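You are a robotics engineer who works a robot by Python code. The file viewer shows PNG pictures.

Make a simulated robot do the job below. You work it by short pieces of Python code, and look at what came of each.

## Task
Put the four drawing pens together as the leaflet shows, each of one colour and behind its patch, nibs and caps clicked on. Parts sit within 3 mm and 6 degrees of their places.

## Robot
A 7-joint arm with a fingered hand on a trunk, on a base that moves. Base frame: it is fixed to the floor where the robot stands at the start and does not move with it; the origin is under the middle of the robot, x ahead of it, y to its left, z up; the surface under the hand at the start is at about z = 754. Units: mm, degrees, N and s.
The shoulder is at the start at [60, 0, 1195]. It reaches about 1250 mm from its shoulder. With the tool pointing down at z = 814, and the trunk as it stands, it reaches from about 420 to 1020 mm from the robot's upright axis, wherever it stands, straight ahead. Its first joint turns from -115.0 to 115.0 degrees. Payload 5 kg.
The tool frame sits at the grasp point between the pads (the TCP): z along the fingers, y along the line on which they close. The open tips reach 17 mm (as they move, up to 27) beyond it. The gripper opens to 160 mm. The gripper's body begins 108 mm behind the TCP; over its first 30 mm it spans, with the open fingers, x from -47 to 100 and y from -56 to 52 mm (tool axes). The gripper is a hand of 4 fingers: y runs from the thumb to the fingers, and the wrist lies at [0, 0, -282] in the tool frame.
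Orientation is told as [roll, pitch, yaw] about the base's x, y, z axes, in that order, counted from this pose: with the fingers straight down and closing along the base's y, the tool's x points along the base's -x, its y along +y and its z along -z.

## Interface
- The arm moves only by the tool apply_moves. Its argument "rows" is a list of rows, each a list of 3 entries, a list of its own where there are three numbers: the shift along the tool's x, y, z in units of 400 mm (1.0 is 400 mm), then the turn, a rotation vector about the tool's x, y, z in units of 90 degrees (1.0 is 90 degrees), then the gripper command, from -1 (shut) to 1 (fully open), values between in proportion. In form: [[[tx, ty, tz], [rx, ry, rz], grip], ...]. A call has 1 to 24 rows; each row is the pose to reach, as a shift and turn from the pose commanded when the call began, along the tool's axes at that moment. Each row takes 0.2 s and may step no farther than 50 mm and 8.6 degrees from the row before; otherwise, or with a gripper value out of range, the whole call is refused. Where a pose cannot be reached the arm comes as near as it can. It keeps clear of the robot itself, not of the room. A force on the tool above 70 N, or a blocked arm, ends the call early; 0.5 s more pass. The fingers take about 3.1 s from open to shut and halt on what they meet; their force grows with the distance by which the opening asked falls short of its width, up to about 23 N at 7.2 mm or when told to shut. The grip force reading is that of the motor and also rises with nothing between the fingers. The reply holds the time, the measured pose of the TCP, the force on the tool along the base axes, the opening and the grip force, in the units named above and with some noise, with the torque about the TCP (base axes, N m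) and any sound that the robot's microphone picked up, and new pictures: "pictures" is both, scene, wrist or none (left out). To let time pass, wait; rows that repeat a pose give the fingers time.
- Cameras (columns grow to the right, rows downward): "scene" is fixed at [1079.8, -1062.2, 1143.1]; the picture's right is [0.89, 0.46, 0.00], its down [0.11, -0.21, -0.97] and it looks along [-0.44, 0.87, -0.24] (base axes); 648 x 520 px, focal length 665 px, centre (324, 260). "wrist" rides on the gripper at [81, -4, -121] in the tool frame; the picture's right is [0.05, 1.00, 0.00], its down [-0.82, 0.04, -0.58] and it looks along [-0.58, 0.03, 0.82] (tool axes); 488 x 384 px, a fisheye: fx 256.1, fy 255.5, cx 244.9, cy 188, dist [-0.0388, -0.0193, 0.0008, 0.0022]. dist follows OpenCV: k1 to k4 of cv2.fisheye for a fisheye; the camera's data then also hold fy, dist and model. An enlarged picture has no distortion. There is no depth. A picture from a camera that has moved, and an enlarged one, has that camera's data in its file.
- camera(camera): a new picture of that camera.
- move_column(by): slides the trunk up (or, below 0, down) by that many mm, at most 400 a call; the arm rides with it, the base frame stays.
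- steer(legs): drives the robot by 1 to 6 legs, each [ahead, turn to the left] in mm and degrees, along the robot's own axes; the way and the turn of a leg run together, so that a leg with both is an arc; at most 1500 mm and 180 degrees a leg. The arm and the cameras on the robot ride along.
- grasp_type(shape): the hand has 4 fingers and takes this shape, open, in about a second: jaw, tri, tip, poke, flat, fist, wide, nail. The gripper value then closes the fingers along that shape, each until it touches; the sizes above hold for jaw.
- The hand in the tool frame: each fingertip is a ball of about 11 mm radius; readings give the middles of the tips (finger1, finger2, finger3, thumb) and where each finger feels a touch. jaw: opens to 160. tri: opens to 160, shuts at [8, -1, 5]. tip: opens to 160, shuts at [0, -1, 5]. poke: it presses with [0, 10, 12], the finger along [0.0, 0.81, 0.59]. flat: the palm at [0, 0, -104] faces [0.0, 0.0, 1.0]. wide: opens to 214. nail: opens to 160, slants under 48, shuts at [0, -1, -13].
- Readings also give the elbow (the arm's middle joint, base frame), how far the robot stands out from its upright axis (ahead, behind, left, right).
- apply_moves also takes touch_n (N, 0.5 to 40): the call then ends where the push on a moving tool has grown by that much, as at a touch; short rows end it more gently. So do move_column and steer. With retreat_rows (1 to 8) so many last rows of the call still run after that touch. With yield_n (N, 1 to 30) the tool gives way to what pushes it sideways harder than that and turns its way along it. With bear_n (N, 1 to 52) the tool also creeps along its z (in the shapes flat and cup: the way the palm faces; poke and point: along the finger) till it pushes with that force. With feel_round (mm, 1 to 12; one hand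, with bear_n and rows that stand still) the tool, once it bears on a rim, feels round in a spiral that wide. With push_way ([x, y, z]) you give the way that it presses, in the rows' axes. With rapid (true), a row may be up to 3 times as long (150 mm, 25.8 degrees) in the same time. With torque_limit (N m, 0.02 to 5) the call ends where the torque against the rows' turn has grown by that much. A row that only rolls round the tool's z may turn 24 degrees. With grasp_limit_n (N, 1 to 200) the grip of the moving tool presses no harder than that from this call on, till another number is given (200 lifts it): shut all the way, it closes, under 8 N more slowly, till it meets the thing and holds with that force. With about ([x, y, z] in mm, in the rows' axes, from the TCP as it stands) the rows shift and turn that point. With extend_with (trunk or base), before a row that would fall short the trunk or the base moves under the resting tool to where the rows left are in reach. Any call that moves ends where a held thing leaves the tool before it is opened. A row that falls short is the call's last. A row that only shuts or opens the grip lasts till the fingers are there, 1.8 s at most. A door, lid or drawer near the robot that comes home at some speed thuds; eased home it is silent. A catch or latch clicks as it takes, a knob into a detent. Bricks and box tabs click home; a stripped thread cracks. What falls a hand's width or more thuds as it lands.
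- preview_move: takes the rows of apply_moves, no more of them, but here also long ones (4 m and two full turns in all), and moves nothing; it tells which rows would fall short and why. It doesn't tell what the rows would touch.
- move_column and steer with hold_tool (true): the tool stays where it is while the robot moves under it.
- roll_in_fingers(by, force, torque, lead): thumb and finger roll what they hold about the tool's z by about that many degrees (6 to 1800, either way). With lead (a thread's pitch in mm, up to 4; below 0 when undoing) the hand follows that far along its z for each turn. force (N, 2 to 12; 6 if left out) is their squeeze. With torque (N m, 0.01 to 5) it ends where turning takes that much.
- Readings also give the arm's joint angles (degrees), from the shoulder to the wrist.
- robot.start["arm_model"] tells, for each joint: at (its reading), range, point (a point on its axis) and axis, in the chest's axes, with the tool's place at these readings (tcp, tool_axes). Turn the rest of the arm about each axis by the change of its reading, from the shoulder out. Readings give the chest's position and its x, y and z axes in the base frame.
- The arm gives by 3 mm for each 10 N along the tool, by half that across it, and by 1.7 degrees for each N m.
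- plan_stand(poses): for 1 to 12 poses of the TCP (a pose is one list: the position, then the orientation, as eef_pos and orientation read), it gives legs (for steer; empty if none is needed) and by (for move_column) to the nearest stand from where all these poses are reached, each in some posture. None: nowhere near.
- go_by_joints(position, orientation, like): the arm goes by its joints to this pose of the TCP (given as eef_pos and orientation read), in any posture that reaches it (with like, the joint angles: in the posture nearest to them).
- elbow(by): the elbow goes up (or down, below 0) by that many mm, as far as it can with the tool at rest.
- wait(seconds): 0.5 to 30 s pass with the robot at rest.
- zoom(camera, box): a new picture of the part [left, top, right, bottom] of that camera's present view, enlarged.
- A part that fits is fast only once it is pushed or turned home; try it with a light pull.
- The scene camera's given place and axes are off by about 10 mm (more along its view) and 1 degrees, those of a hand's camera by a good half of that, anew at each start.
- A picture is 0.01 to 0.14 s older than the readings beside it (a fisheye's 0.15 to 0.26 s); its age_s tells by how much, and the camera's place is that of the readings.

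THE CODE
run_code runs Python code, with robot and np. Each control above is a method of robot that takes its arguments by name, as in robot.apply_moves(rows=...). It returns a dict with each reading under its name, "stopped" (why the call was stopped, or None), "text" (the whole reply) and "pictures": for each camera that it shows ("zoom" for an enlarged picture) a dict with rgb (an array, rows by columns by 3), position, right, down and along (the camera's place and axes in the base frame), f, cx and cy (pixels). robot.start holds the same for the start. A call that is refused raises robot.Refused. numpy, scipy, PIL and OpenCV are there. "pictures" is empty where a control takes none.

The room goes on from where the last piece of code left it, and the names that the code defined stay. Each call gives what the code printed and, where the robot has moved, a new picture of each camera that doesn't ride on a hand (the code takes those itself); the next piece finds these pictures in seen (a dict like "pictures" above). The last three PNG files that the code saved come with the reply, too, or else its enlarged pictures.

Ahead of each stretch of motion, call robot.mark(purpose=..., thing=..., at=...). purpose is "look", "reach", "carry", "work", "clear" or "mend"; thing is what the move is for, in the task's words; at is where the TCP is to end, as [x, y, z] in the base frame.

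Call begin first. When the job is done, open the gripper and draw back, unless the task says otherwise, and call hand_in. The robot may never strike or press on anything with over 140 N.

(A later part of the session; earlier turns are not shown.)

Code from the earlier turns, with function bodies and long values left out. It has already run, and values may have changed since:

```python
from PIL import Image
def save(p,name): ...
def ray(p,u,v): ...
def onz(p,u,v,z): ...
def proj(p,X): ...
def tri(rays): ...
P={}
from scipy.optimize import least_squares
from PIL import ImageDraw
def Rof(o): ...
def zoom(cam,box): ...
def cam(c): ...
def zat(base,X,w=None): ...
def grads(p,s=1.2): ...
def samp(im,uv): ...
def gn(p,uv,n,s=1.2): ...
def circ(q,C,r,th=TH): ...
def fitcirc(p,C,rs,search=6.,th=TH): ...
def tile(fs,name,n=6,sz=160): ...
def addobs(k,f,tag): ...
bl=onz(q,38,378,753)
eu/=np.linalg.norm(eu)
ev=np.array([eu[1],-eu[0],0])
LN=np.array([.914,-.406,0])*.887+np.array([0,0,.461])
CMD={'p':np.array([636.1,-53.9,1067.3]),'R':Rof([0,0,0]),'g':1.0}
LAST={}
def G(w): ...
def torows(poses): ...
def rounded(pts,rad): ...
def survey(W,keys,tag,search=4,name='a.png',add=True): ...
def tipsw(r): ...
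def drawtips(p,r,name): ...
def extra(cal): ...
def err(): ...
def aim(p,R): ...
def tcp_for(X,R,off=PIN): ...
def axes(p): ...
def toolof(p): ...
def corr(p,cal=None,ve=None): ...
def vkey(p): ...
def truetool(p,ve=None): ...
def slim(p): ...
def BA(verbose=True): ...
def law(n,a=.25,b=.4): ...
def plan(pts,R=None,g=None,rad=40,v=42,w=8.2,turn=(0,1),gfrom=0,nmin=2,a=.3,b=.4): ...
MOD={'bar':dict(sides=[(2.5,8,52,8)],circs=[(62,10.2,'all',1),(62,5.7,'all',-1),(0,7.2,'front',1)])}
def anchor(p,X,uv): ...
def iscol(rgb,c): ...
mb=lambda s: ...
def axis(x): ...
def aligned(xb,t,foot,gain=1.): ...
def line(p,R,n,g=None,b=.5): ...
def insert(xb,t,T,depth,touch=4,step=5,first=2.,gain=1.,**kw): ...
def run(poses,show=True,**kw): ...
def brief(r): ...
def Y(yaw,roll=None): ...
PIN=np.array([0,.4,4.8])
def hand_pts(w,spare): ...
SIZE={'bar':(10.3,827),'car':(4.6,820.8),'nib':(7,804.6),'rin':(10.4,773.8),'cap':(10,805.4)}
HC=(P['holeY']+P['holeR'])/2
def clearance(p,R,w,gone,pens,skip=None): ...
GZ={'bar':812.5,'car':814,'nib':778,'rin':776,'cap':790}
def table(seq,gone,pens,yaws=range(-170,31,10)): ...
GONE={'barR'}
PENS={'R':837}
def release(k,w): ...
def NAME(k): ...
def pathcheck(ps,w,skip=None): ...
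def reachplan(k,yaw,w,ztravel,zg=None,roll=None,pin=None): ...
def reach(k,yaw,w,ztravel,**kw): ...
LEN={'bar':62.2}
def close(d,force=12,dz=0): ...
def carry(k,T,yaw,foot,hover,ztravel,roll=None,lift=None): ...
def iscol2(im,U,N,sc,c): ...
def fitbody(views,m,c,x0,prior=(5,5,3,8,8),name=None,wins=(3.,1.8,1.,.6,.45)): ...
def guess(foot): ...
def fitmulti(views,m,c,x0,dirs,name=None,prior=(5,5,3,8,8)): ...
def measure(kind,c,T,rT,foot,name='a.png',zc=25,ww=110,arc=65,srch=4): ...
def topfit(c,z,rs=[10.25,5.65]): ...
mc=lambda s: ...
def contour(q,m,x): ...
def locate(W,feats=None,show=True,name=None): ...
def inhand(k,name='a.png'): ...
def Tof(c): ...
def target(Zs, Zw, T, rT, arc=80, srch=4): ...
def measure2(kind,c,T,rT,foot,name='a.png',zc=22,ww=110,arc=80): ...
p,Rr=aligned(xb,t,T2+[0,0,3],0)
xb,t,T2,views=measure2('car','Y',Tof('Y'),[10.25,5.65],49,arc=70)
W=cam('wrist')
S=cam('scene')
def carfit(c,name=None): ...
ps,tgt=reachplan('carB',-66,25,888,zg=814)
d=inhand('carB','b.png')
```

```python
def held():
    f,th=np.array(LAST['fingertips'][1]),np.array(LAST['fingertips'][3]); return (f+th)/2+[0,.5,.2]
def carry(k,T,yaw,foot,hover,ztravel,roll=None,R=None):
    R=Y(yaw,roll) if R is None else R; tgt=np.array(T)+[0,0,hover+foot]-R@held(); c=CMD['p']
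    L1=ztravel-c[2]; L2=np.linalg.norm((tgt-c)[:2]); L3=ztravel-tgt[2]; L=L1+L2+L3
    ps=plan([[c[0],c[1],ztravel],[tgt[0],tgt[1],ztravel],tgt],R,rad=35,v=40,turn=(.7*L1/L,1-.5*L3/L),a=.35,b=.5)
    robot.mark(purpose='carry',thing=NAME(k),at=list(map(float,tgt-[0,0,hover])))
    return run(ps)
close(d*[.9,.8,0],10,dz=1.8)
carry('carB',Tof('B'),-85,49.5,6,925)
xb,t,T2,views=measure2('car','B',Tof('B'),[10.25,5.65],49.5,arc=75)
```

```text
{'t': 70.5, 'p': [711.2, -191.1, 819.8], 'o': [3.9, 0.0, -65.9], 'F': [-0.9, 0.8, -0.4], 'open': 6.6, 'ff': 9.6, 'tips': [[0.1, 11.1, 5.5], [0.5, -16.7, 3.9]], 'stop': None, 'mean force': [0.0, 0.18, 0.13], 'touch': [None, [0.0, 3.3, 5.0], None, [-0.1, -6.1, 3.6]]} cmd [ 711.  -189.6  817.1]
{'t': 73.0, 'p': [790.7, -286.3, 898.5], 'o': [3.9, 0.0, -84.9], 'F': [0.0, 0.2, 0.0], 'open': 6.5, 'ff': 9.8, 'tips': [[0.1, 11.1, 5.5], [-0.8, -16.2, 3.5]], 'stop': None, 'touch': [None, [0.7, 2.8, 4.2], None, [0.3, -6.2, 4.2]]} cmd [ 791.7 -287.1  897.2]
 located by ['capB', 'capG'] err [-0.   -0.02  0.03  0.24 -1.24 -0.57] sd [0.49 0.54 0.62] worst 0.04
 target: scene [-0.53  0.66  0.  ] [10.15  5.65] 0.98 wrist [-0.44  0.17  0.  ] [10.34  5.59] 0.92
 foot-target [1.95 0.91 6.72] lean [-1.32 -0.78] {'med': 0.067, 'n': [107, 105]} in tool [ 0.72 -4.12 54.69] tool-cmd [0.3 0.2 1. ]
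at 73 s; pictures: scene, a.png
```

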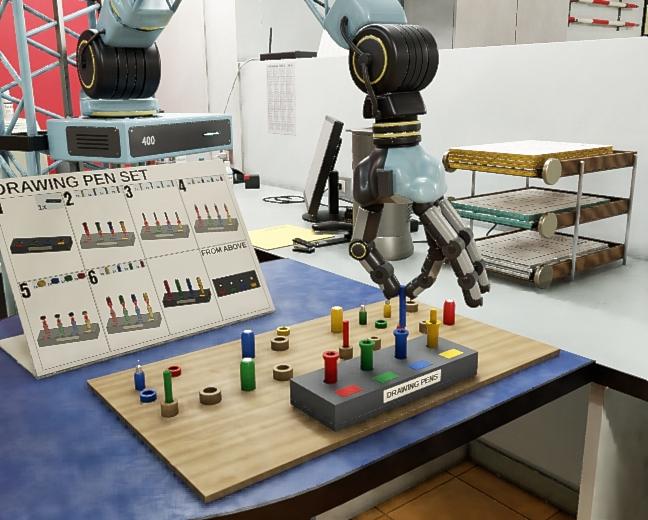

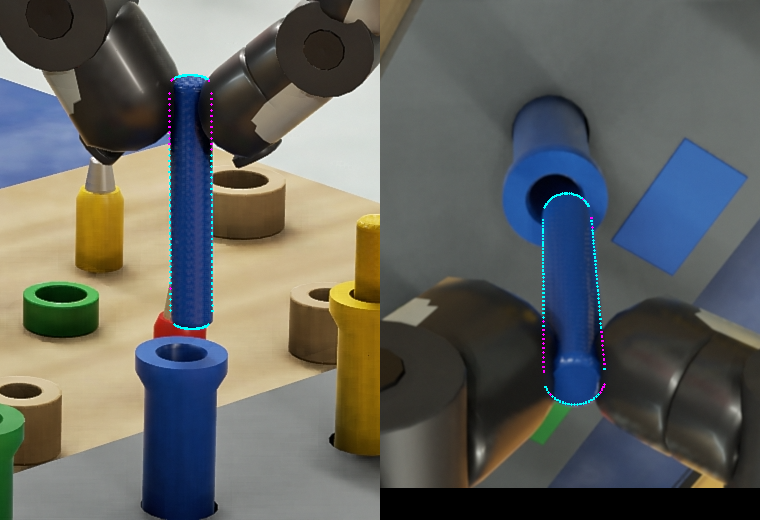

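```python
r=insert(xb,t,T2,42,touch=3,first=3.5,gain=.9)
W=cam('wrist'); S=cam('scene'); save(zat(S,Tof('B')+[0,0,10],108),'a.png')
```

```text
{'t': 75.9, 'p': [791.2, -286.0, 852.5], 'o': [2.9, -0.4, -84.8], 'F': [0.1, 0.3, 1.1], 'open': 6.8, 'ff': 9.4, 'tips': [[0.1, 11.1, 5.5], [0.0, -15.6, 2.6]], 'stop': "stopped in row 11: the force on the tool changed by as much as was asked; the commanded pose now lies on the row's line, as far along as the tool got", 'touch': [None, [0.0, 2.8, 5.1], None, [0.1, -5.6, 4.6]]} cmd [ 790.9 -287.4  852.5]
 foot depth about 39.3
at 76 s; pictures: scene, a.png
```

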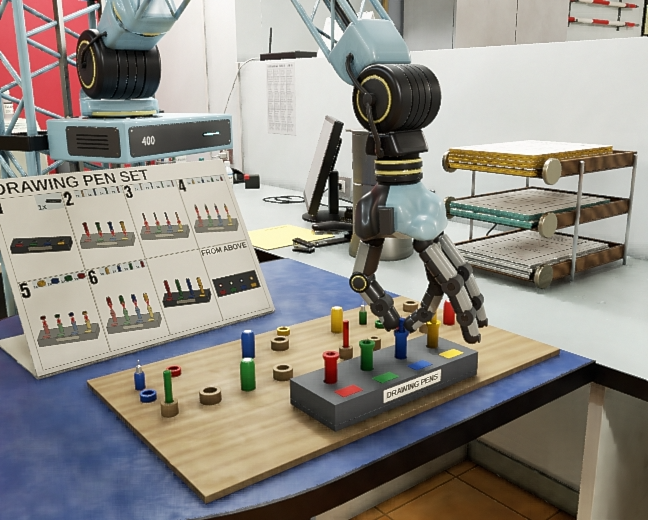

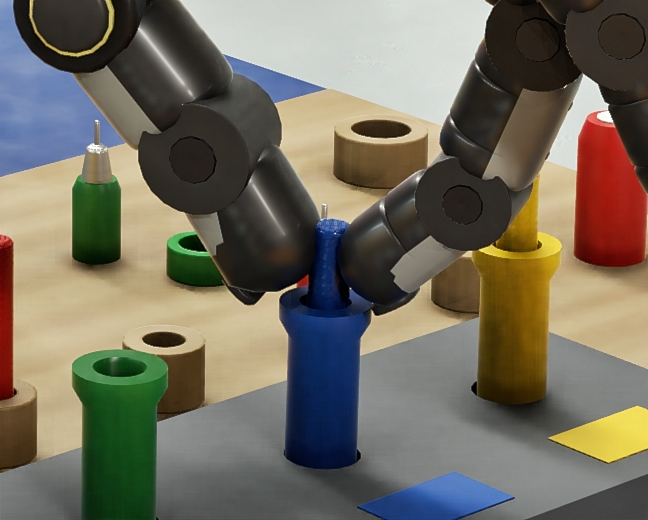

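```python
ROLL=3.6
release('carB',25); GONE.add('carB'); PENS['B']=855
print(carfit('B'))
for y in(-50,-45,-40,-35):
    ps,tgt=reachplan('carR',y,25,888,zg=813.5); print(y,len(ps),pathcheck(ps[2:],25,'carR'))
best=max((-50,-45,-40),key=lambda y:pathcheck(reachplan('carR',y,25,888,zg=813.5)[0][2:],25,'carR')[0])
ps,tgt=reachplan('carR',best,25,888,zg=813.5); assert pathcheck(ps[2:],25,'carR')[0]>8
reach('carR',best,25,888,zg=813.5)
d=inhand('carR','b.png')
```

```text
{'t': 77.6, 'p': [791.0, -286.4, 852.0], 'o': [2.9, -0.4, -84.8], 'F': [0.6, -0.1, -0.5], 'open': 24.8, 'ff': 0.1, 'tips': [[0.2, 23.1, 5.6], [0.3, -25.3, 4.4]], 'stop': None, 'mean force': [0.07, 0.0, 0.61]} cmd [ 790.9 -287.4  852.5]
('top over barrel 18.2', array([-0.9, -0. ]), {'med': 0.051, 'n': [54]})
-50 9 (np.float64(14.745873121449602), 'nibR', 6)
-45 11 (np.float64(12.269311203942099), 'nibR', 8)
-40 12 (np.float64(12.22242588155018), 'nibR', 9)
-35 13 (np.float64(12.602591291637825), 'nibR', 10)
{'t': 79.8, 'p': [686.8, -241.3, 817.8], 'o': [3.5, 0.2, -49.8], 'F': [-0.4, 0.5, -0.3], 'open': 25.0, 'ff': 0.0, 'tips': [[0.2, 23.1, 5.6], [0.3, -25.3, 4.4]], 'stop': None} cmd [ 686.3 -241.7  818.3]
 located by ['capB', 'capG', 'ringG'] err [ 0.03  0.    0.02  0.49  0.83 -0.06] sd [0.15 0.23 0.2 ] worst 0.02
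 top seen [ 0.7  -0.63 -0.  ] {'med': 0.061, 'n': [66]} | axis at pinch, tool frame [-0.58  0.75  4.8 ] below top 6.0 tool-cmd [ 0.1 -0.4  1.1]
at 80 s; pictures: scene, b.png
```

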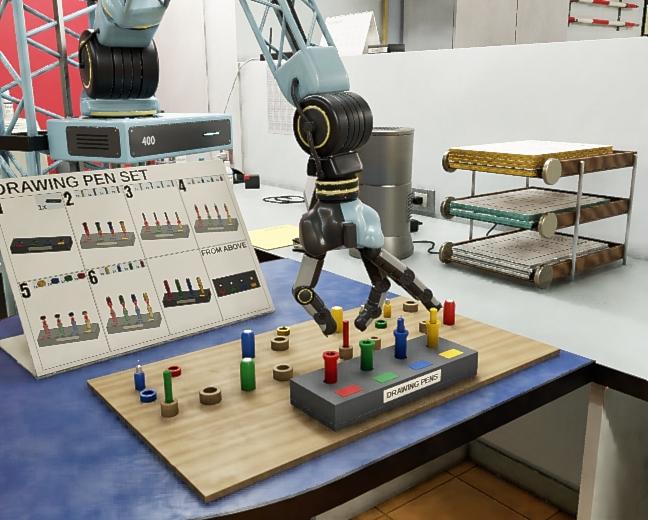

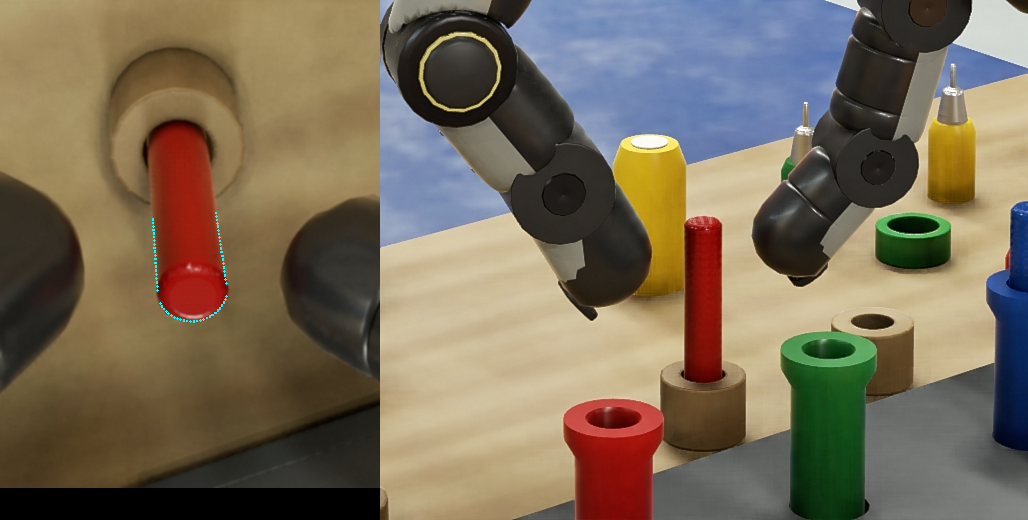

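```python
close(d*[.9,.8,0],10,dz=0.3)
carry('carR',Tof('R')+[.8,.4,0],-85,50,6,922)
xb,t,T2,views=measure2('car','R',Tof('R'),[10.25,5.65],50,arc=75)
```

```text
{'t': 81.8, 'p': [686.9, -241.5, 818.3], 'o': [3.5, 0.1, -50.0], 'F': [-0.3, -0.1, 0.3], 'open': 4.5, 'ff': 9.7, 'tips': [[-0.4, 13.4, 5.7], [0.0, -14.1, 3.7]], 'stop': None, 'mean force': [-0.44, -0.19, -0.14], 'touch': [None, [0.0, 5.1, 6.2], None, [0.8, -3.6, 5.4]]} cmd [ 686.8 -241.9  818. ]
{'t': 84.4, 'p': [739.9, -395.0, 897.1], 'o': [3.5, -0.1, -84.9], 'F': [-0.2, 0.3, -0.6], 'open': 4.5, 'ff': 9.9, 'tips': [[-0.4, 13.4, 5.7], [0.0, -14.1, 3.7]], 'stop': None, 'touch': [None, [0.0, 4.7, 6.4], None, [0.4, -4.0, 5.4]]} cmd [ 739.6 -395.5  897.6]
 located by ['ringB', 'ringR', 'capB', 'capG'] err [-0.01  0.07 -0.11  0.6  -0.28  0.35] sd [0.32 0.32 0.53] worst 0.11
 target: scene [0.75 0.61 0.  ] [10.21  5.66] 0.98 wrist [0.65 0.2  0.  ] [10.28  5.46] 0.86
 foot-target [ 0.52 -0.2   8.1 ] lean [ 1.39 -0.12] {'med': 0.081, 'n': [111, 101]} in tool [ 0.75 -4.08 53.06] tool-cmd [ 2.  -1.   0.4]
at 84 s; pictures: scene, a.png
```

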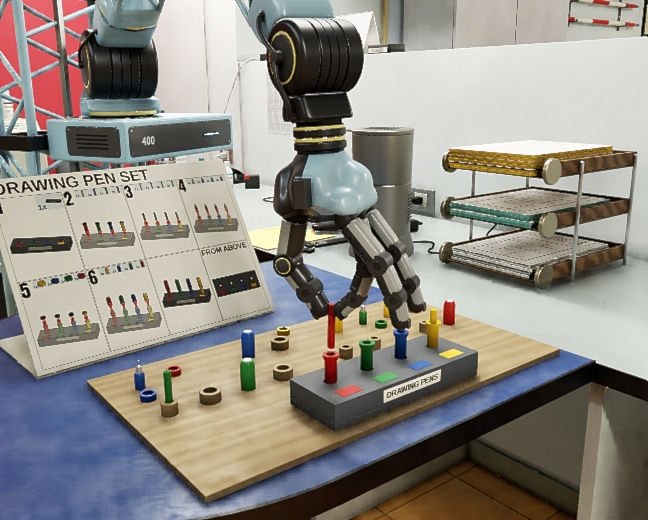

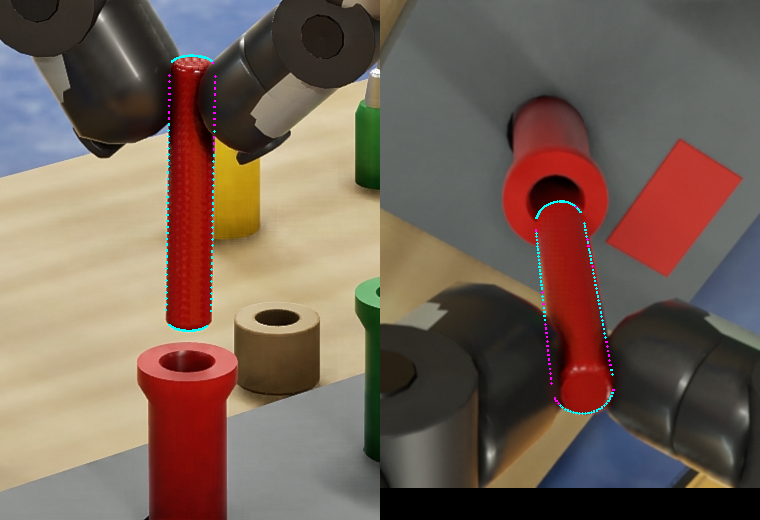

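```python
z0=LAST['eef_pos'][2]
r=insert(xb,t,T2,42,touch=3,first=4,gain=.9)
depth=T2[2]-(xb[2]+r['eef_pos'][2]-z0)
assert depth>35.5
release('carR',25); GONE.add('carR'); PENS['R']=855
print(carfit('R','a.png'))
ps,tgt=reachplan('carG',-85,25,888,zg=813.5); print(len(ps),pathcheck(ps[2:],25,'carG'))
reach('carG',-85,25,888,zg=813.5)
d=inhand('carG','b.png')
```

```text
{'t': 87.3, 'p': [738.1, -393.3, 852.9], 'o': [4.6, -0.2, -85.0], 'F': [-0.3, 0.2, 0.0], 'open': 4.4, 'ff': 10.3, 'tips': [[-0.4, 13.4, 5.7], [0.0, -14.1, 3.7]], 'stop': "stopped in row 11: the force on the tool changed by as much as was asked; the commanded pose now lies on the row's line, as far along as the tool got", 'touch': [None, [0.5, 5.9, 5.8], None, [1.3, -4.4, 4.4]]} cmd [ 737.9 -395.2  852.9]
 foot depth about 36.1
{'t': 89.0, 'p': [738.1, -393.2, 852.8], 'o': [4.6, -0.1, -85.0], 'F': [0.9, 0.2, -0.5], 'open': 23.8, 'ff': 0.1, 'tips': [[0.6, 23.7, 7.3], [0.2, -25.3, 3.7]], 'stop': None, 'mean force': [0.11, 0.0, 0.49]} cmd [ 737.9 -395.2  852.9]
('top over barrel 18.3', array([0.5, 0. ]), {'med': 0.011, 'n': [54]})
13 (np.float64(18.41016366493272), 'penR', 0)
{'t': 92.1, 'p': [569.0, -494.8, 817.8], 'o': [3.6, 0.1, -84.8], 'F': [0.2, 0.7, -0.3], 'open': 23.8, 'ff': 0.0, 'tips': [[0.6, 23.7, 7.3], [0.2, -25.3, 3.7]], 'stop': None} cmd [ 568.9 -496.3  818.3]
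 located by ['ringB', 'ringR', 'capG'] err [ 0.   -0.   -0.06  0.54 -0.78  0.3 ] sd [0.18 0.12 0.31] worst 0.07
 top seen [-0.27 -0.03 -0.1 ] {'med': 0.041, 'n': [59]} | axis at pinch, tool frame [-0.42  0.36  4.8 ] below top 9.3 tool-cmd [-0.3  0.4 -2.3]
at 92 s; pictures: scene, a.png, b.png
```

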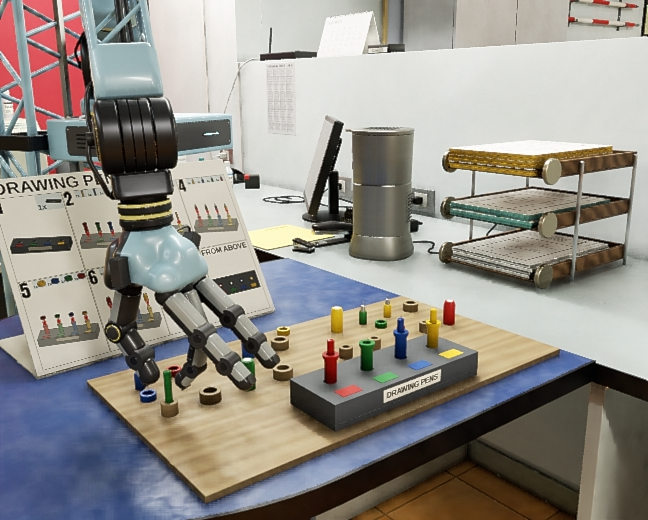

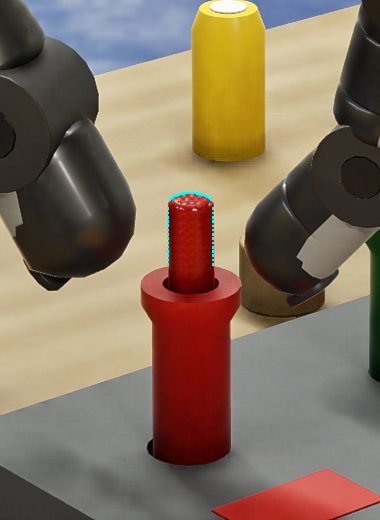

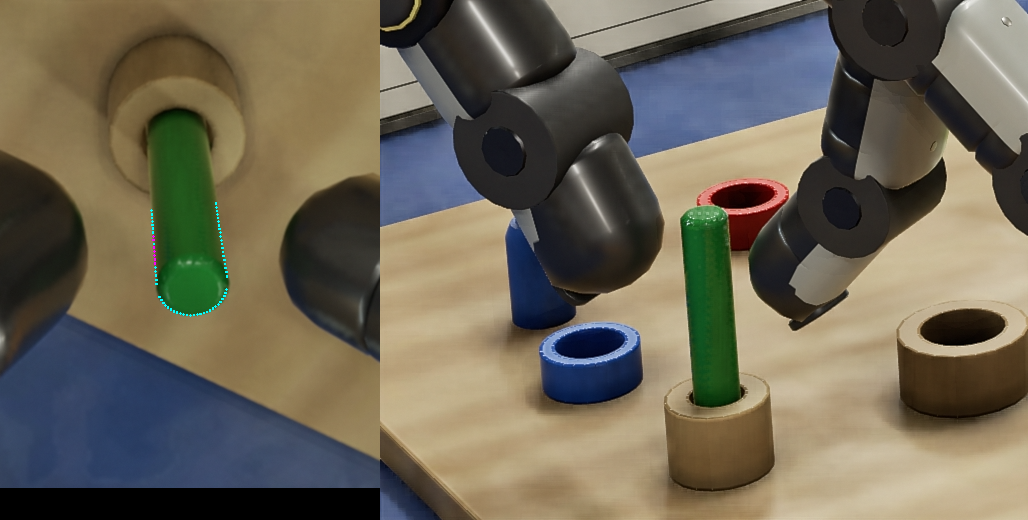

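```python
close(d*[.9,.8,0],10,dz=-2.5)
carry('carG',Tof('G')+[-.4,-.2,0],-90,49.5,6,928)
xb,t,T2,views=measure2('car','G',Tof('G'),[10.25,5.65],49.5,arc=75)
```

```text
{'t': 94.2, 'p': [566.1, -495.0, 819.3], 'o': [3.6, 0.1, -84.8], 'F': [0.3, 0.2, 0.5], 'open': 4.2, 'ff': 10.3, 'tips': [[-0.7, 10.5, 6.0], [-0.6, -15.4, 3.9]], 'stop': None, 'mean force': [0.56, -0.02, 0.2], 'touch': [None, [0.5, 3.4, 6.1], None, [-0.2, -6.2, 3.5]]} cmd [ 568.7 -496.7  820.8]
{'t': 97.7, 'p': [766.1, -340.3, 898.6], 'o': [3.5, -0.1, -89.7], 'F': [0.4, -0.4, 0.2], 'open': 4.2, 'ff': 9.8, 'tips': [[-0.7, 10.5, 6.0], [-0.6, -15.4, 3.9]], 'stop': None, 'touch': [None, [0.3, 3.1, 5.7], None, [0.3, -6.0, 4.1]]} cmd [ 765.8 -341.1  897.5]
 located by ['capB', 'capG'] err [ 0.01 -0.    0.03  0.81 -0.46 -0.08] sd [0.41 0.45 0.56] worst 0.03
 target: scene [-0.34 -0.32  0.  ] [10.19  5.64] 0.99 wrist [-0.38 -1.    0.  ] [10.37  5.63] 0.94
 foot-target [1.22 0.2  7.05] lean [-0.77 -0.08] {'med': 0.069, 'n': [111, 109]} in tool [ 0.05 -3.89 53.05] tool-cmd [ 0.2 -0.6 -0.5]
at 98 s; pictures: scene, a.png
```

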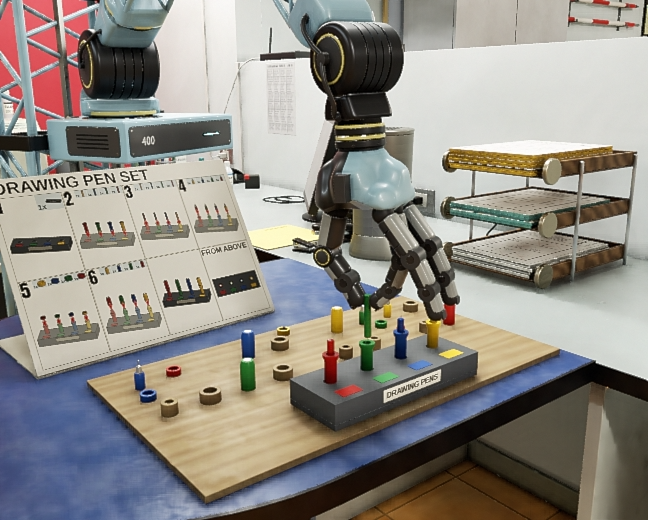

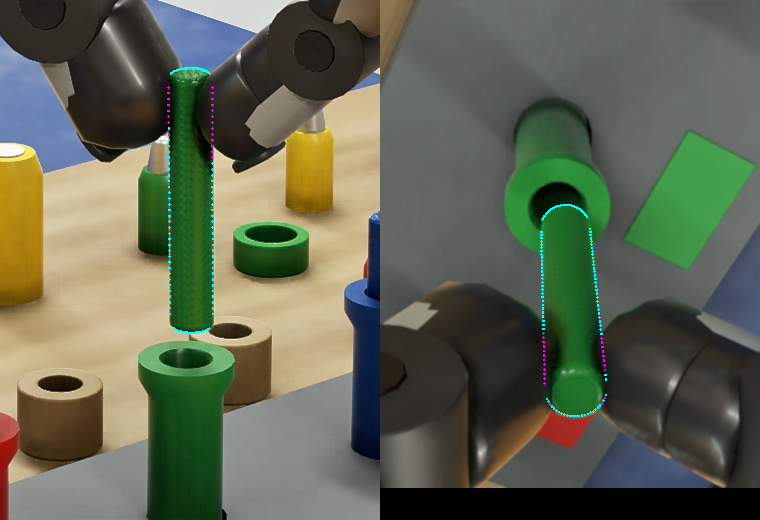

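```python
r=insert(xb,t,T2,42,touch=3,first=3.5,gain=.9)
GONE.add('carG'); PENS['G']=855
S=cam('scene')
mn=lambda s: dict(sides=[(1.5,s[0],s[1]-2,s[0],24)],circs=[(0,s[0],'front',1)],ch=(.5,.4))
Z=zat(S,P['nibB']-[0,0,20],60); save(Z,'a.png'); print(Z['f'],proj(corr(Z),[P['nibB']*[1,1,0]+[0,0,z] for z in(764.5,774.5,784.5,794.5,804.5)]))
save(zat(S,Tof('G')+[0,0,10],108),'b.png')
GZ['nib']=777.5
for seq in (['nibB','nibR','nibY','nibG'],['nibB','nibG','nibY','nibR']): table(seq,GONE,PENS,range(-200,61,10))
```

```text
{'t': 100.6, 'p': [763.8, -340.5, 851.4], 'o': [3.2, -0.2, -89.8], 'F': [-0.4, 0.3, 1.1], 'open': 4.8, 'ff': 10.1, 'tips': [[-0.7, 10.5, 6.0], [-0.6, -15.4, 3.9]], 'stop': "stopped in row 11: the force on the tool changed by as much as was asked; the commanded pose now lies on the row's line, as far along as the tool got", 'touch': [None, [0.3, 3.9, 6.1], None, [0.1, -5.4, 3.8]]} cmd [ 765.2 -341.2  851.4]
 foot depth about 40.1
7183.2 [[331.55421224 402.61238571]
 [325.22519217 327.82591367]
 [318.85987814 252.61057639]
 [312.45795706 176.96267424]
 [306.01911224 100.87846493]]
       -200 -190 -180 -170 -160 -150 -140 -130 -120 -110 -100  -90  -80  -70  -60  -50  -40  -30  -20  -10    0   10   20   30   40   50   60
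nibB      7    6    7    7    4    1   -2   -3   -3   -2   -0    0   -4   -0   -0   -5    8   11    9    9    9    5    1   -3   -6   -8   -8
nibR      3   -0   -7  -12  -12  -13  -12  -12  -13  -12   -2   13   22   17   11   -5  -12   -0   -0  -12   -5   -7  -12    5   -3  -12   -2
nibY     -5  -12   -5    6    7    8    8    4    9   -4  -13   -5    3  -13  -11    3   -3   -6   -6   -3    3    3    4    6    9   13   17
nibG     -8   -4    1    1   -0    6    2   -0   -2   -4   -6   -6   -6   -4   -2   -4   -6   -9   -9   -6   -1    6    9    6    3   -1   -5
       -200 -190 -180 -170 -160 -150 -140 -130 -120 -110 -100  -90  -80  -70  -60  -50  -40  -30  -20  -10    0   10   20   30   40   50   60
nibB      7    6    7    7    4    1   -2   -3   -3   -2   -0    0   -4   -0   -0   -5    8   11    9    9    9    5    1   -3   -6   -8   -8
nibG     -8   -4    1    1   -0    6   -3   -8   -2   -4   -8   -6   -6   -4   -2   -4   -6   -9   -9   -6   -1    6    9    6    3   -1   -5
nibY      0  -12   -5   -7  -12    5   -0  -12   -2   -4  -13   -5    3  -13  -11    5    3    2    2    3    4    3    4    6    9   13   17
nibR      3   -0   -7  -12  -12  -13  -12  -12  -13  -12   -2   13   22   17   11   -5  -12   -0   -0  -12   -5   11   15   11   14   13   12
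at 101 s; pictures: scene, a.png, b.png
```

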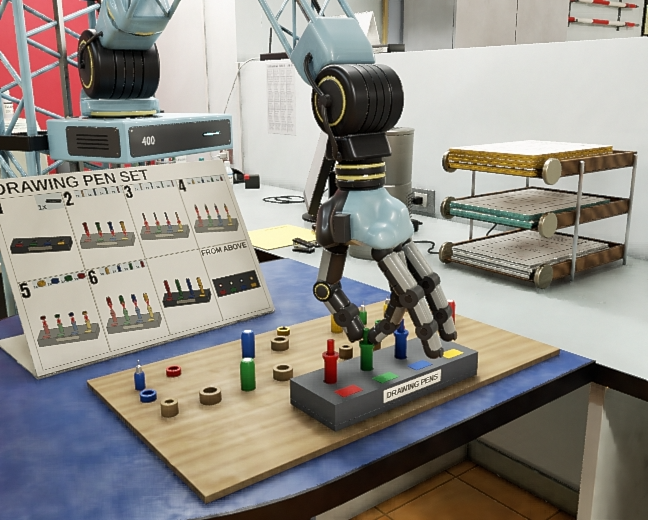

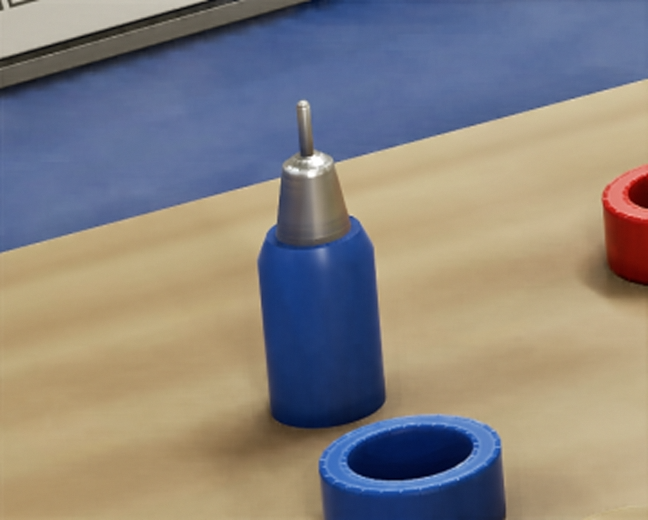

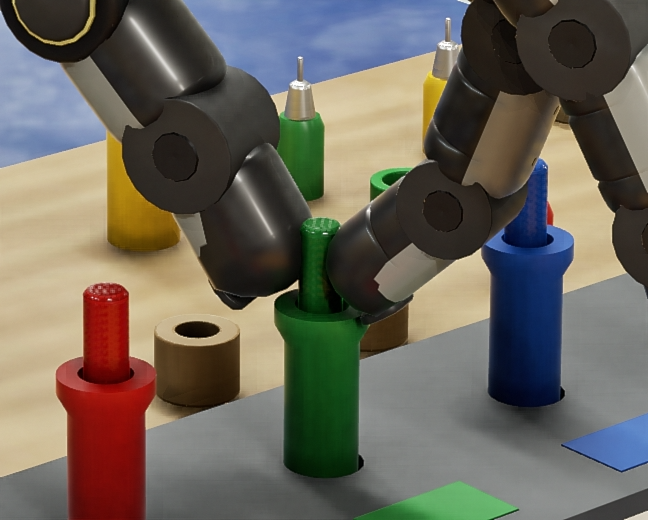

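```python
ZB=764.2
def hand_pts(w,spare):
    segs=[]; y=w/2
    for ch,rs in(([(0,y+9.5,6),(0,y+27,-12),(0,y*.7+47,-50),(0,42,-104)],[10.5,12,13,14]),([(0,-y-12,4),(0,-y-24,-17),(0,-y*.7-52,-50),(0,-38,-104)],[12.5,14.5,16,17])):
        segs+=[(ch[i],ch[i+1],rs[i],rs[i+1]) for i in range(3)]
    segs+=[((0,-y-17,15),(0,-y-22,8),4,5)]
    for x in(30,-30): segs+=[((x,)+spare,(x,spare[0]-12,spare[1]-22),11,12.5),((x,spare[0]-12,spare[1]-22),(x,42,-104),13,15)]
    segs+=[((0,0,-140),(90,0,-130),40,22)]
    return np.array([list(np.array(a)*(1-t)+np.array(b)*t)+[r0*(1-t)+r1*t] for a,b,r0,r1 in segs for t in np.linspace(0,1,8)])
def clearance(p,R,w,gone,pens,skip=None):
    H=np.concatenate([hand_pts(w,(125.4,-15.)),hand_pts(max(w-14,4),(107.7,-2.8))]); X=H[:,:3]@R.T+p; r=H[:,3]; best=[]
    def cyl(c,R,top): return (np.hypot(np.maximum(np.hypot(X[:,0]-c[0],X[:,1]-c[1])-R,0),np.maximum(X[:,2]-top,0))-r).min()
    for k,c in P.items():
        if k[:3] in SIZE and k!=skip:
            if k not in gone: best.append((min(cyl(c,7,787),cyl(c,4,797),cyl(c,1,804.5)) if k[:3]=='nib' else cyl(c,*SIZE[k[:3]]),k))
            if k[:3] in('bar','car'): best.append((cyl(c,14,779) if k[:3]=='bar' else cyl(c,10.5,781),k+' socket'))
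    for c,top in pens.items():
        if 'hole'+c!=skip: best.append((cyl(P['hole'+c],10.3,top),'pen'+c))
    u=(X-HC)@eu; v=(X-HC)@ev
    if not (skip or '').startswith('hole'): best.append(((np.linalg.norm([np.maximum(abs(u)-127,0),np.maximum(abs(v-8)-44,0),np.maximum(X[:,2]-801,0)],axis=0)-r).min(),'stand'))
    best.append((((X-bl-[-3,0,0])@LN-r).min(),'leaflet'))
    return min(best)
def options(k,gone,pens,zg,w,lo=5,roll=None):
    out=[(y,)+clearance(tcp_for([*P[k][:2],zg],Y(y,roll),PIN),Y(y,roll),w,gone,pens,k) for y in range(-200,76,3)]
    pk=[o for i,o in enumerate(out) if o[1]>lo and o[1]>=max(a[1] for a in out[max(0,i-2):i+3])]
    print(k,[(y,round(float(c),1),n) for y,c,n in pk])
import itertools
for k in ['nibB','nibR','nibY','nibG']: options(k,GONE,PENS,779.5,28)
print('after nibR'); [options(k,GONE|{'nibR'},PENS,779.5,28) for k in['nibY','nibG']]
print('after nibR,Y'); options('nibG',GONE|{'nibR','nibY'},PENS,779.5,28)
print('after nibR,G'); options('nibY',GONE|{'nibR','nibG'},PENS,779.5,28)
```

```text
nibB [(-170, 8.0, 'ringB'), (-35, 13.1, 'ringR'), (-2, 10.0, 'ringR')]
nibR [(-83, 23.5, 'capY'), (34, 11.9, 'nibG'), (64, 7.7, 'capY')]
nibY [(-146, 10.2, 'ringG'), (-116, 7.5, 'capR'), (-83, 8.6, 'capR'), (-50, 6.9, 'nibG'), (73, 23.1, 'ringG')]
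nibG [(-176, 5.7, 'capY'), (-149, 8.3, 'ringG'), (16, 11.1, 'ringG')]
after nibR
nibY [(-173, 6.6, 'ringG'), (-143, 11.1, 'ringG'), (-119, 11.0, 'carY socket'), (-83, 8.6, 'capR'), (-50, 6.9, 'nibG'), (73, 23.1, 'ringG')]
nibG [(-176, 5.7, 'capY'), (-149, 8.3, 'ringG'), (16, 11.1, 'ringG')]
after nibR,Y
nibG [(-176, 5.7, 'capY'), (-149, 8.3, 'ringG'), (16, 11.1, 'ringG')]
after nibR,G
nibY [(-173, 6.6, 'ringG'), (-143, 11.1, 'ringG'), (-119, 11.0, 'carY socket'), (-83, 8.6, 'capR'), (-47, 7.5, 'barR socket'), (-11, 5.4, 'barR socket'), (73, 23.1, 'ringG')]
at 101 s; pictures: none, as the robot has not moved
```

```python
def fitbody(views,m,c,x0,prior=(5,5,3,8,8),name=None,wins=(3.,1.8,1.,.6,.45)):
    x=np.array(x0,float); x0=x.copy(); mm=m(x[5:]) if callable(m) else m
    nm=sum(2*s[4] for s in mm.get('sides',[])[:mm.get('metal',0)])
    for w in wins:
        data=[]
        for p,q in views:
            sc=q['f']/((x[:3]-q['position'])@q['along']); uv,n=contour(q,m,x); t=np.arange(-w*sc,w*sc+.01,.25)
            U=uv[:,None]+n[:,None]*t[None,:,None]; N=np.broadcast_to(n[:,None],U.shape); Gm=gn(p,U,N)
            im=p['rgb'].astype(np.float32); inside=iscol2(im,U,N,sc,c) if c else np.ones(Gm.shape,bool)
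            if nm:
                a=samp(im,(U-N*2.5)[:nm]); inside[:nm]=(a.max(-1)>70)&(a.min(-1)>.6*a.max(-1))
            H,Wd=im.shape[:2]; inb=(U[...,0]>5)&(U[...,0]<Wd-5)&(U[...,1]>5)&(U[...,1]<H-5)
            pk=np.zeros_like(inside); pk[:,1:-1]=(Gm[:,1:-1]>=Gm[:,2:])&(Gm[:,1:-1]>=Gm[:,:-2])
            Gs=np.minimum(Gm,12+Gm*.2)*inside*pk*inb*np.exp(-.5*(t/(w*sc*.9))**2); i=Gs.argmax(1); ok=Gs.max(1)>2
            data.append((q,sc,uv+n*t[i][:,None],n,ok))
        def res(x): return np.concatenate([((contour(q,m,x)[0]-E)*n).sum(1)[ok]/sc for q,sc,E,n,ok in data]+[(x-x0)/np.array(prior)*.3])
        s=least_squares(res,x,loss='cauchy',f_scale=max(.12,w*.25)); x=s.x
    if name:
        ims=[]
        for (p,q),(_,sc,E,n,ok) in zip(views,data):
            im=Image.fromarray(p['rgb']); d=ImageDraw.Draw(im); uv=contour(q,m,x)[0]
            for u,o in zip(uv,ok): d.ellipse([u[0]-.8,u[1]-.8,u[0]+.8,u[1]+.8],fill=(0,255,255) if o else (255,0,255))
            cu=uv[:,0].mean(); ims.append(im.crop((int(cu-190),0,int(cu+190),520)))
        o=Image.new('RGB',(380*len(ims),520)); [o.paste(a,(380*i,0)) for i,a in enumerate(ims)]; o.save(name)
    return x,dict(med=round(float(np.median(abs(s.fun))),3),n=[int(d[4].sum()) for d in data])
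LEN['nib']=40.2
MOD['nib']=dict(metal=2,sides=[(34,.85,39.2,.85,7),(24.5,4.05,31,3.12,8),(1,6.85,19,6.85,20),(20,6.67,22.7,5.65,4)],circs=[(0,6.85,'front',1)],tor=[(39.35,0.01,.85,'back')],ch=(.4,.3))
MOD['nib']=dict(metal=2,sides=[(34,.85,39.2,.85,7),(24.5,4.05,31,3.12,8),(1,6.85,19,6.85,20)],circs=[(0,6.85,'front',1),(23.1,5.5,'back',1)],ch=(.4,.3))
for k in['nibB','nibG','nibY']:
    Z=zat(S,P[k]-[0,0,20]); x,info=fitbody([(Z,corr(Z))],MOD['nib'],k[-1],[*P[k][:2],764.2,0,0],prior=(1,1,.3,2,2),name='a.png' if k=='nibB' else None,wins=(1.,.7,.45)); print(k,(x[:3]-[*P[k][:2],764.2]).round(2),x[3:].round(1),info)
for c in 'RGBY': P['nib'+c][2]=764.2+40.2
release('carG',26)
print(carfit('G'))
ps,tgt=reachplan('nibR',-83,28,888,zg=780.5); print(len(ps),pathcheck(ps[2:],28,'nibR'))
assert pathcheck(ps[2:],28,'nibR')[0]>8
reach('nibR',-83,28,888,zg=780.5)
d=inhand('nibR','b.png')
```

```text
nibB [-0.32 -0.37 -0.02] [-1.6  1.6] {'med': 0.05, 'n': [101]}
nibG [0.1  0.23 0.3 ] [-0.1  1.1] {'med': 0.079, 'n': [68]}
nibY [0.13 1.54 0.01] [-0.8  0.1] {'med': 0.049, 'n': [47]}
{'t': 102.3, 'p': [763.8, -340.5, 851.1], 'o': [3.2, -0.2, -89.8], 'F': [0.5, 0.3, -0.2], 'open': 26.4, 'ff': 0.1, 'tips': [[0.0, 22.4, 5.9], [-0.5, -26.6, 3.2]], 'stop': None, 'mean force': [0.15, -0.04, 0.61]} cmd [ 765.2 -341.2  851.4]
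('top over barrel 18.0', array([-1.1, -0. ]), {'med': 0.035, 'n': [54]})
15 (np.float64(17.766701097757846), 'penB', 1)
{'t': 105.5, 'p': [732.7, -140.1, 785.9], 'o': [3.6, 0.0, -83.4], 'F': [0.1, 1.6, 0.5], 'open': 27.8, 'ff': 0.1, 'tips': [[-0.1, 23.8, 6.8], [0.2, -26.2, 4.0]], 'stop': None} cmd [ 733.5 -139.6  785.3]
 located by ['capY', 'ringG', 'capR', 'ringY'] err [-0.01  0.05 -0.03  0.71  1.31  1.54] sd [0.12 0.11 0.21] worst 0.05
 top seen [ 0.04 -0.55  0.09] {'med': 0.075, 'n': [82]} | axis at pinch, tool frame [-0.55  1.11  4.8 ] below top 22.7 tool-cmd [-0.7 -0.1  1.2]
at 106 s; pictures: scene, a.png, b.png
```

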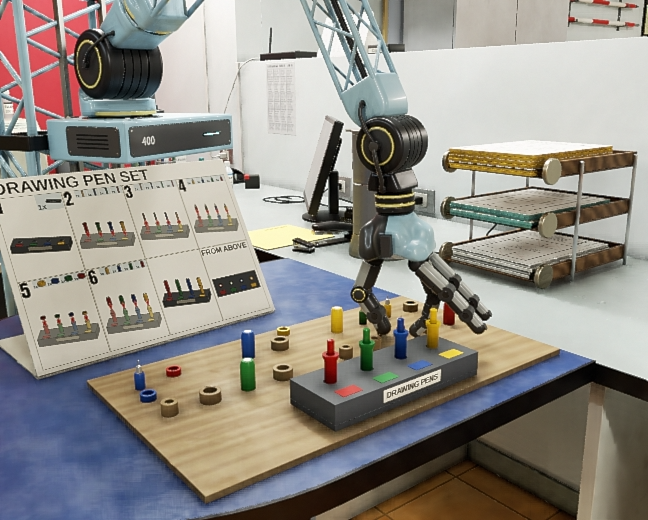

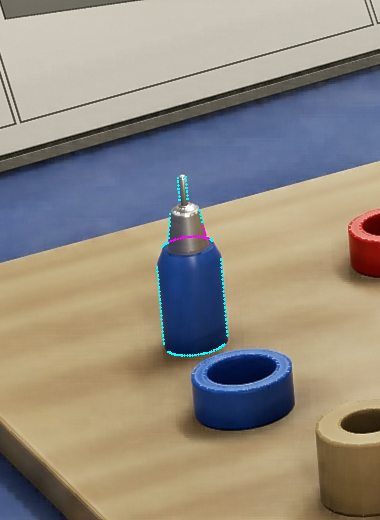

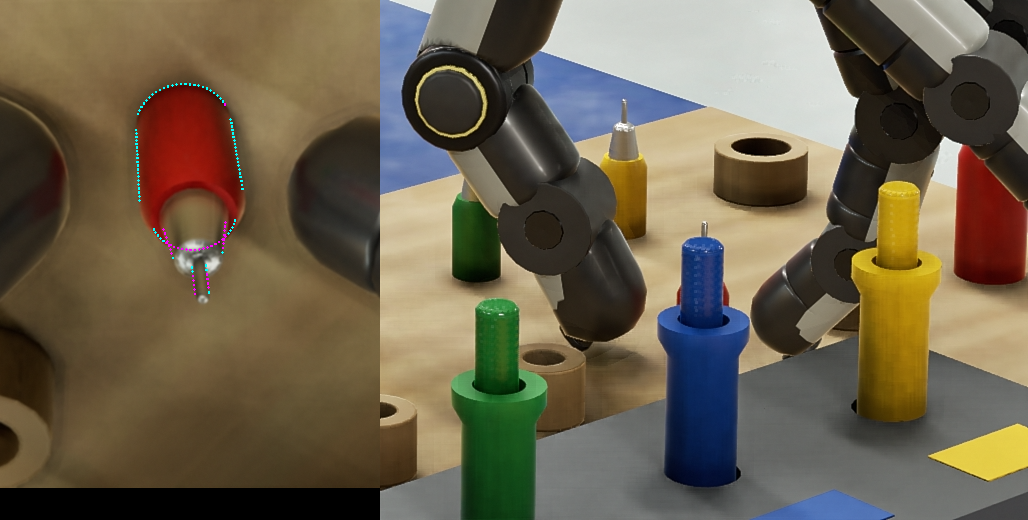

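```python
close([-.5,1.3,0],16,dz=2.0)
W=cam('wrist'); save(zat(W,P['nibR']-[0,0,20],100),'b.png')
CT=854.8
def Cof(c): return np.array([*P['hole'+c][:2],CT])
carry('nibR',Cof('R')+[.6,0,0],-88,15.5,9,905)
W=cam('wrist'); S=cam('scene'); save(zat(S,Cof('R')+[0,0,10],108),'a.png'); save(zat(W,Cof('R')+[0,0,10],100),'c.png')
```

```text
{'t': 107.2, 'p': [733.9, -140.9, 783.4], 'o': [3.6, -0.1, -83.4], 'F': [0.0, -0.7, 0.3], 'open': 9.9, 'ff': 15.6, 'tips': [[-0.1, 12.9, 6.6], [0.3, -16.6, 3.1]], 'stop': None, 'mean force': [0.08, 0.04, -0.07], 'touch': [None, [-0.3, 5.8, 5.1], None, [0.0, -6.9, 4.7]]} cmd [ 735.  -139.9  783.4]
{'t': 110.8, 'p': [741.1, -394.8, 883.6], 'o': [3.8, -0.1, -88.0], 'F': [0.2, -0.6, -0.8], 'open': 9.8, 'ff': 16.5, 'tips': [[-0.1, 12.9, 6.6], [0.3, -16.6, 3.1]], 'stop': None, 'touch': [None, [-0.5, 5.9, 5.3], None, [-0.7, -6.4, 3.5]]} cmd [ 740.9 -396.1  884.4]
at 111 s; pictures: scene, b.png, a.png, c.png
```

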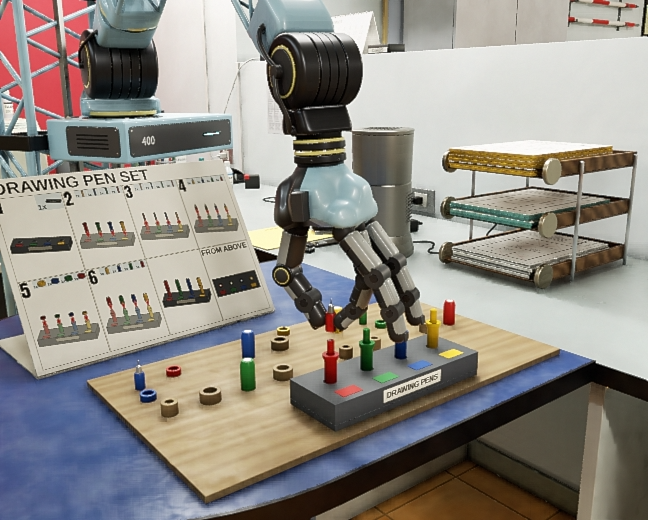

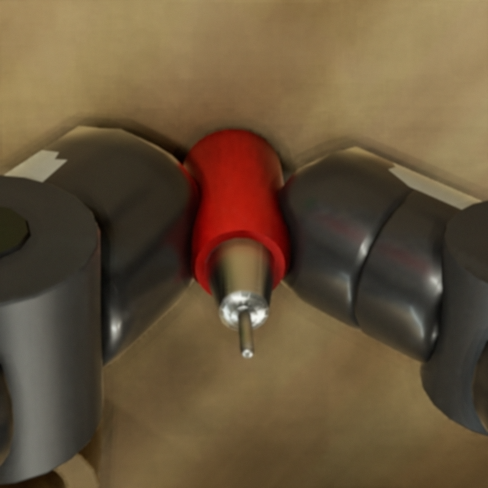

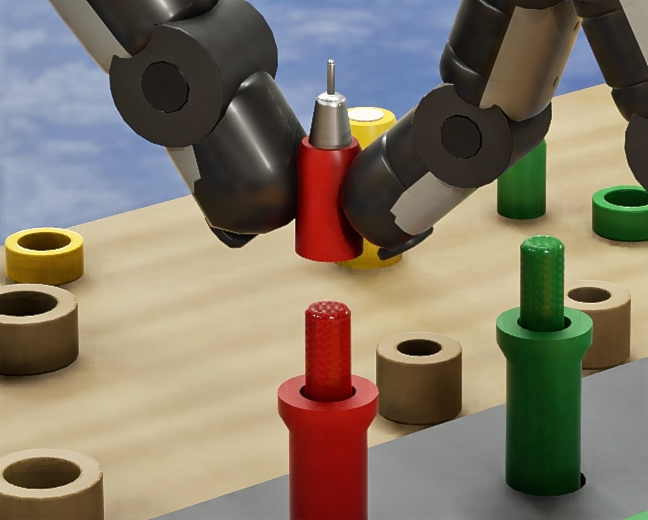

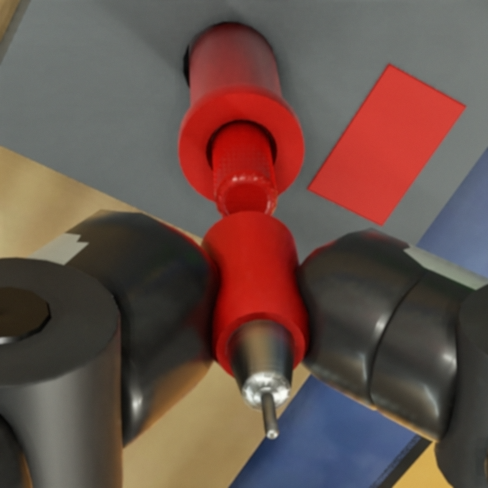

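```python
def fitbody(views,m,c,x0,prior=(5,5,3,8,8),name=None,wins=(3.,1.8,1.,.6,.45)):
    x=np.array(x0,float); x0=x.copy(); mm=m(x[5:]) if callable(m) else m
    nm=sum(2*s[4] for s in mm.get('sides',[])[:mm.get('metal',0)])
    for w in wins:
        data=[]
        for p,q in views:
            sc=q['f']/((x[:3]-q['position'])@q['along']); uv,n=contour(q,m,x); t=np.arange(-w*sc,w*sc+.01,.25)
            U=uv[:,None]+n[:,None]*t[None,:,None]; N=np.broadcast_to(n[:,None],U.shape); Gm=gn(p,U,N)
            im=p['rgb'].astype(np.float32); inside=iscol2(im,U,N,sc,c) if c else np.ones(Gm.shape,bool)
            if nm:
                idx=np.r_[0:nm,len(uv)-26*len(mm.get('tor',[])):len(uv)]
                a=samp(im,(U-N*2.5)[idx]); inside[idx]=(a.max(-1)>50)&(a.min(-1)>.6*a.max(-1))
            H,Wd=im.shape[:2]; inb=(U[...,0]>5)&(U[...,0]<Wd-5)&(U[...,1]>5)&(U[...,1]<H-5)
            pk=np.zeros_like(inside); pk[:,1:-1]=(Gm[:,1:-1]>=Gm[:,2:])&(Gm[:,1:-1]>=Gm[:,:-2])
            Gs=np.minimum(Gm,12+Gm*.2)*inside*pk*inb*np.exp(-.5*(t/(w*sc*.9))**2); i=Gs.argmax(1); ok=Gs.max(1)>2
            data.append((q,sc,uv+n*t[i][:,None],n,ok))
        def res(x): return np.concatenate([((contour(q,m,x)[0]-E)*n).sum(1)[ok]/sc for q,sc,E,n,ok in data]+[(x-x0)/np.array(prior)*.3])
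        s=least_squares(res,x,loss='cauchy',f_scale=max(.12,w*.25)); x=s.x
    if name:
        ims=[]
        for (p,q),(_,sc,E,n,ok) in zip(views,data):
            im=Image.fromarray(p['rgb']); d=ImageDraw.Draw(im); uv=contour(q,m,x)[0]
            for u,o in zip(uv,ok): d.ellipse([u[0]-.8,u[1]-.8,u[0]+.8,u[1]+.8],fill=(0,255,255) if o else (255,0,255))
            cu=uv[:,0].mean(); ims.append(im.crop((int(cu-190),0,int(cu+190),520)))
        o=Image.new('RGB',(380*len(ims),520)); [o.paste(a,(380*i,0)) for i,a in enumerate(ims)]; o.save(name)
    return x,dict(med=round(float(np.median(abs(s.fun))),3),n=[int(d[4].sum()) for d in data])
MOD['nib']=dict(metal=2,sides=[(34,.85,39.2,.85,7),(24.5,4.05,31,3.12,8),(1,6.85,19,6.85,20)],circs=[(0,6.85,'front',1),(23.1,5.5,'front',1)],tor=[(39.35,0.02,.83,'back')],ch=(.4,.3))
MOD['nib']['circs']=[(0,6.85,'front',1)]
def measure3(kind,c,foot,zfoot,name='a.png',zc=28,ww=105,arc=80):
    T=Tof(c); W=cam('wrist'); S=cam('scene'); locate(W)
    Zs=zat(S,T+[0,0,zc],108); Zw=zat(W,T+[0,0,zc-4],ww)
    az=np.arctan2(*(Zw['position']-T)[1::-1]); fh=fitcirc(Zw,T,[10.25],3,th=az+np.radians(np.linspace(-arc-25,arc+25,60)))
    az=np.arctan2(*(Zs['position']-T)[1::-1]); fs=fitcirc(Zs,T,[10.25],1.5,th=az+np.radians(np.linspace(-125,125,60)))
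    print(' collar: scene',(fs['C']-T).round(2),fs['r'].round(2),round(fs['frac'],2),'wrist',(fh['C']-T).round(2),fh['r'].round(2),round(fh['frac'],2))
    tile([('s',fs),('w',fh)],'c.png',2,240)
    T2=np.array(T); o,dd=ray(corr(Zs),*fs['uv']); n=np.cross(dd,[0,0,1]); n/=np.linalg.norm(n); T2=T2+n*((o-T2)@n)
    qs=anchor(Zs,T2,fs['uv']); qw=anchor(Zw,T2,fh['uv']); t,R=truetool(W); t=t+qw['position']-corr(Zw)['position']
    views=[(Zs,qs),(Zw,qw)]
    x0=list(t+R@held()-[0,0,foot])+[0,0]; ex=R[:,0]; ey=R[:,1]
    xb,info=fitmulti(views,MOD[kind],c,x0,[np.zeros(3),1.5*ex,-1.5*ex,[0,0,2],[0,0,-2]],name=name)
    print(' foot-collar',(xb[:3]-T2).round(2),'lean',xb[3:5].round(2),info,'in tool',(R.T@(xb[:3]-t)).round(2),'tool-cmd',(t-CMD['p']).round(1))
    return xb,t,T2,views
def cartop(views,c,T2,name='b.png'):
    m=dict(sides=[(42,4.53,54,4.53,16)],circs=[(38.5,4.53,'front',1)])
    m=dict(sides=[(42,4.53,54,4.53,16)])
    x,info=fitbody(views,m,c,[*T2[:2],T2[2]-38,0,0],prior=(.8,.8,.01,.05,.05),name=name,wins=(1.2,.7,.45))
    print(' cartridge-collar',(x[:2]-T2[:2]).round(2),info); return np.array([x[0],x[1],CT])
xb,t,T2,views=measure3('nib','R',15.5,28)
C2=cartop(views,'R',T2)
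```

```text
located by ['ringB', 'ringR', 'capB', 'capG'] err [-0.02  0.08 -0.09 -0.3  -2.07 -0.69] sd [0.32 0.32 0.54] worst 0.11
 collar: scene [0.55 0.5  0.  ] [10.2] 0.9 wrist [0.37 0.25 0.  ] [10.2] 0.85
 foot-collar [-0.53 -1.06 30.06] lean [0.73 1.26] {'med': 0.083, 'n': [43, 77]} in tool [ 0.5  -2.1  17.11] tool-cmd [-0.6 -1.1 -0.5]
 cartridge-collar [ 0.34 -0.55] {'med': 0.048, 'n': [32, 28]}
at 111 s; pictures: c.png, a.png, b.png
```

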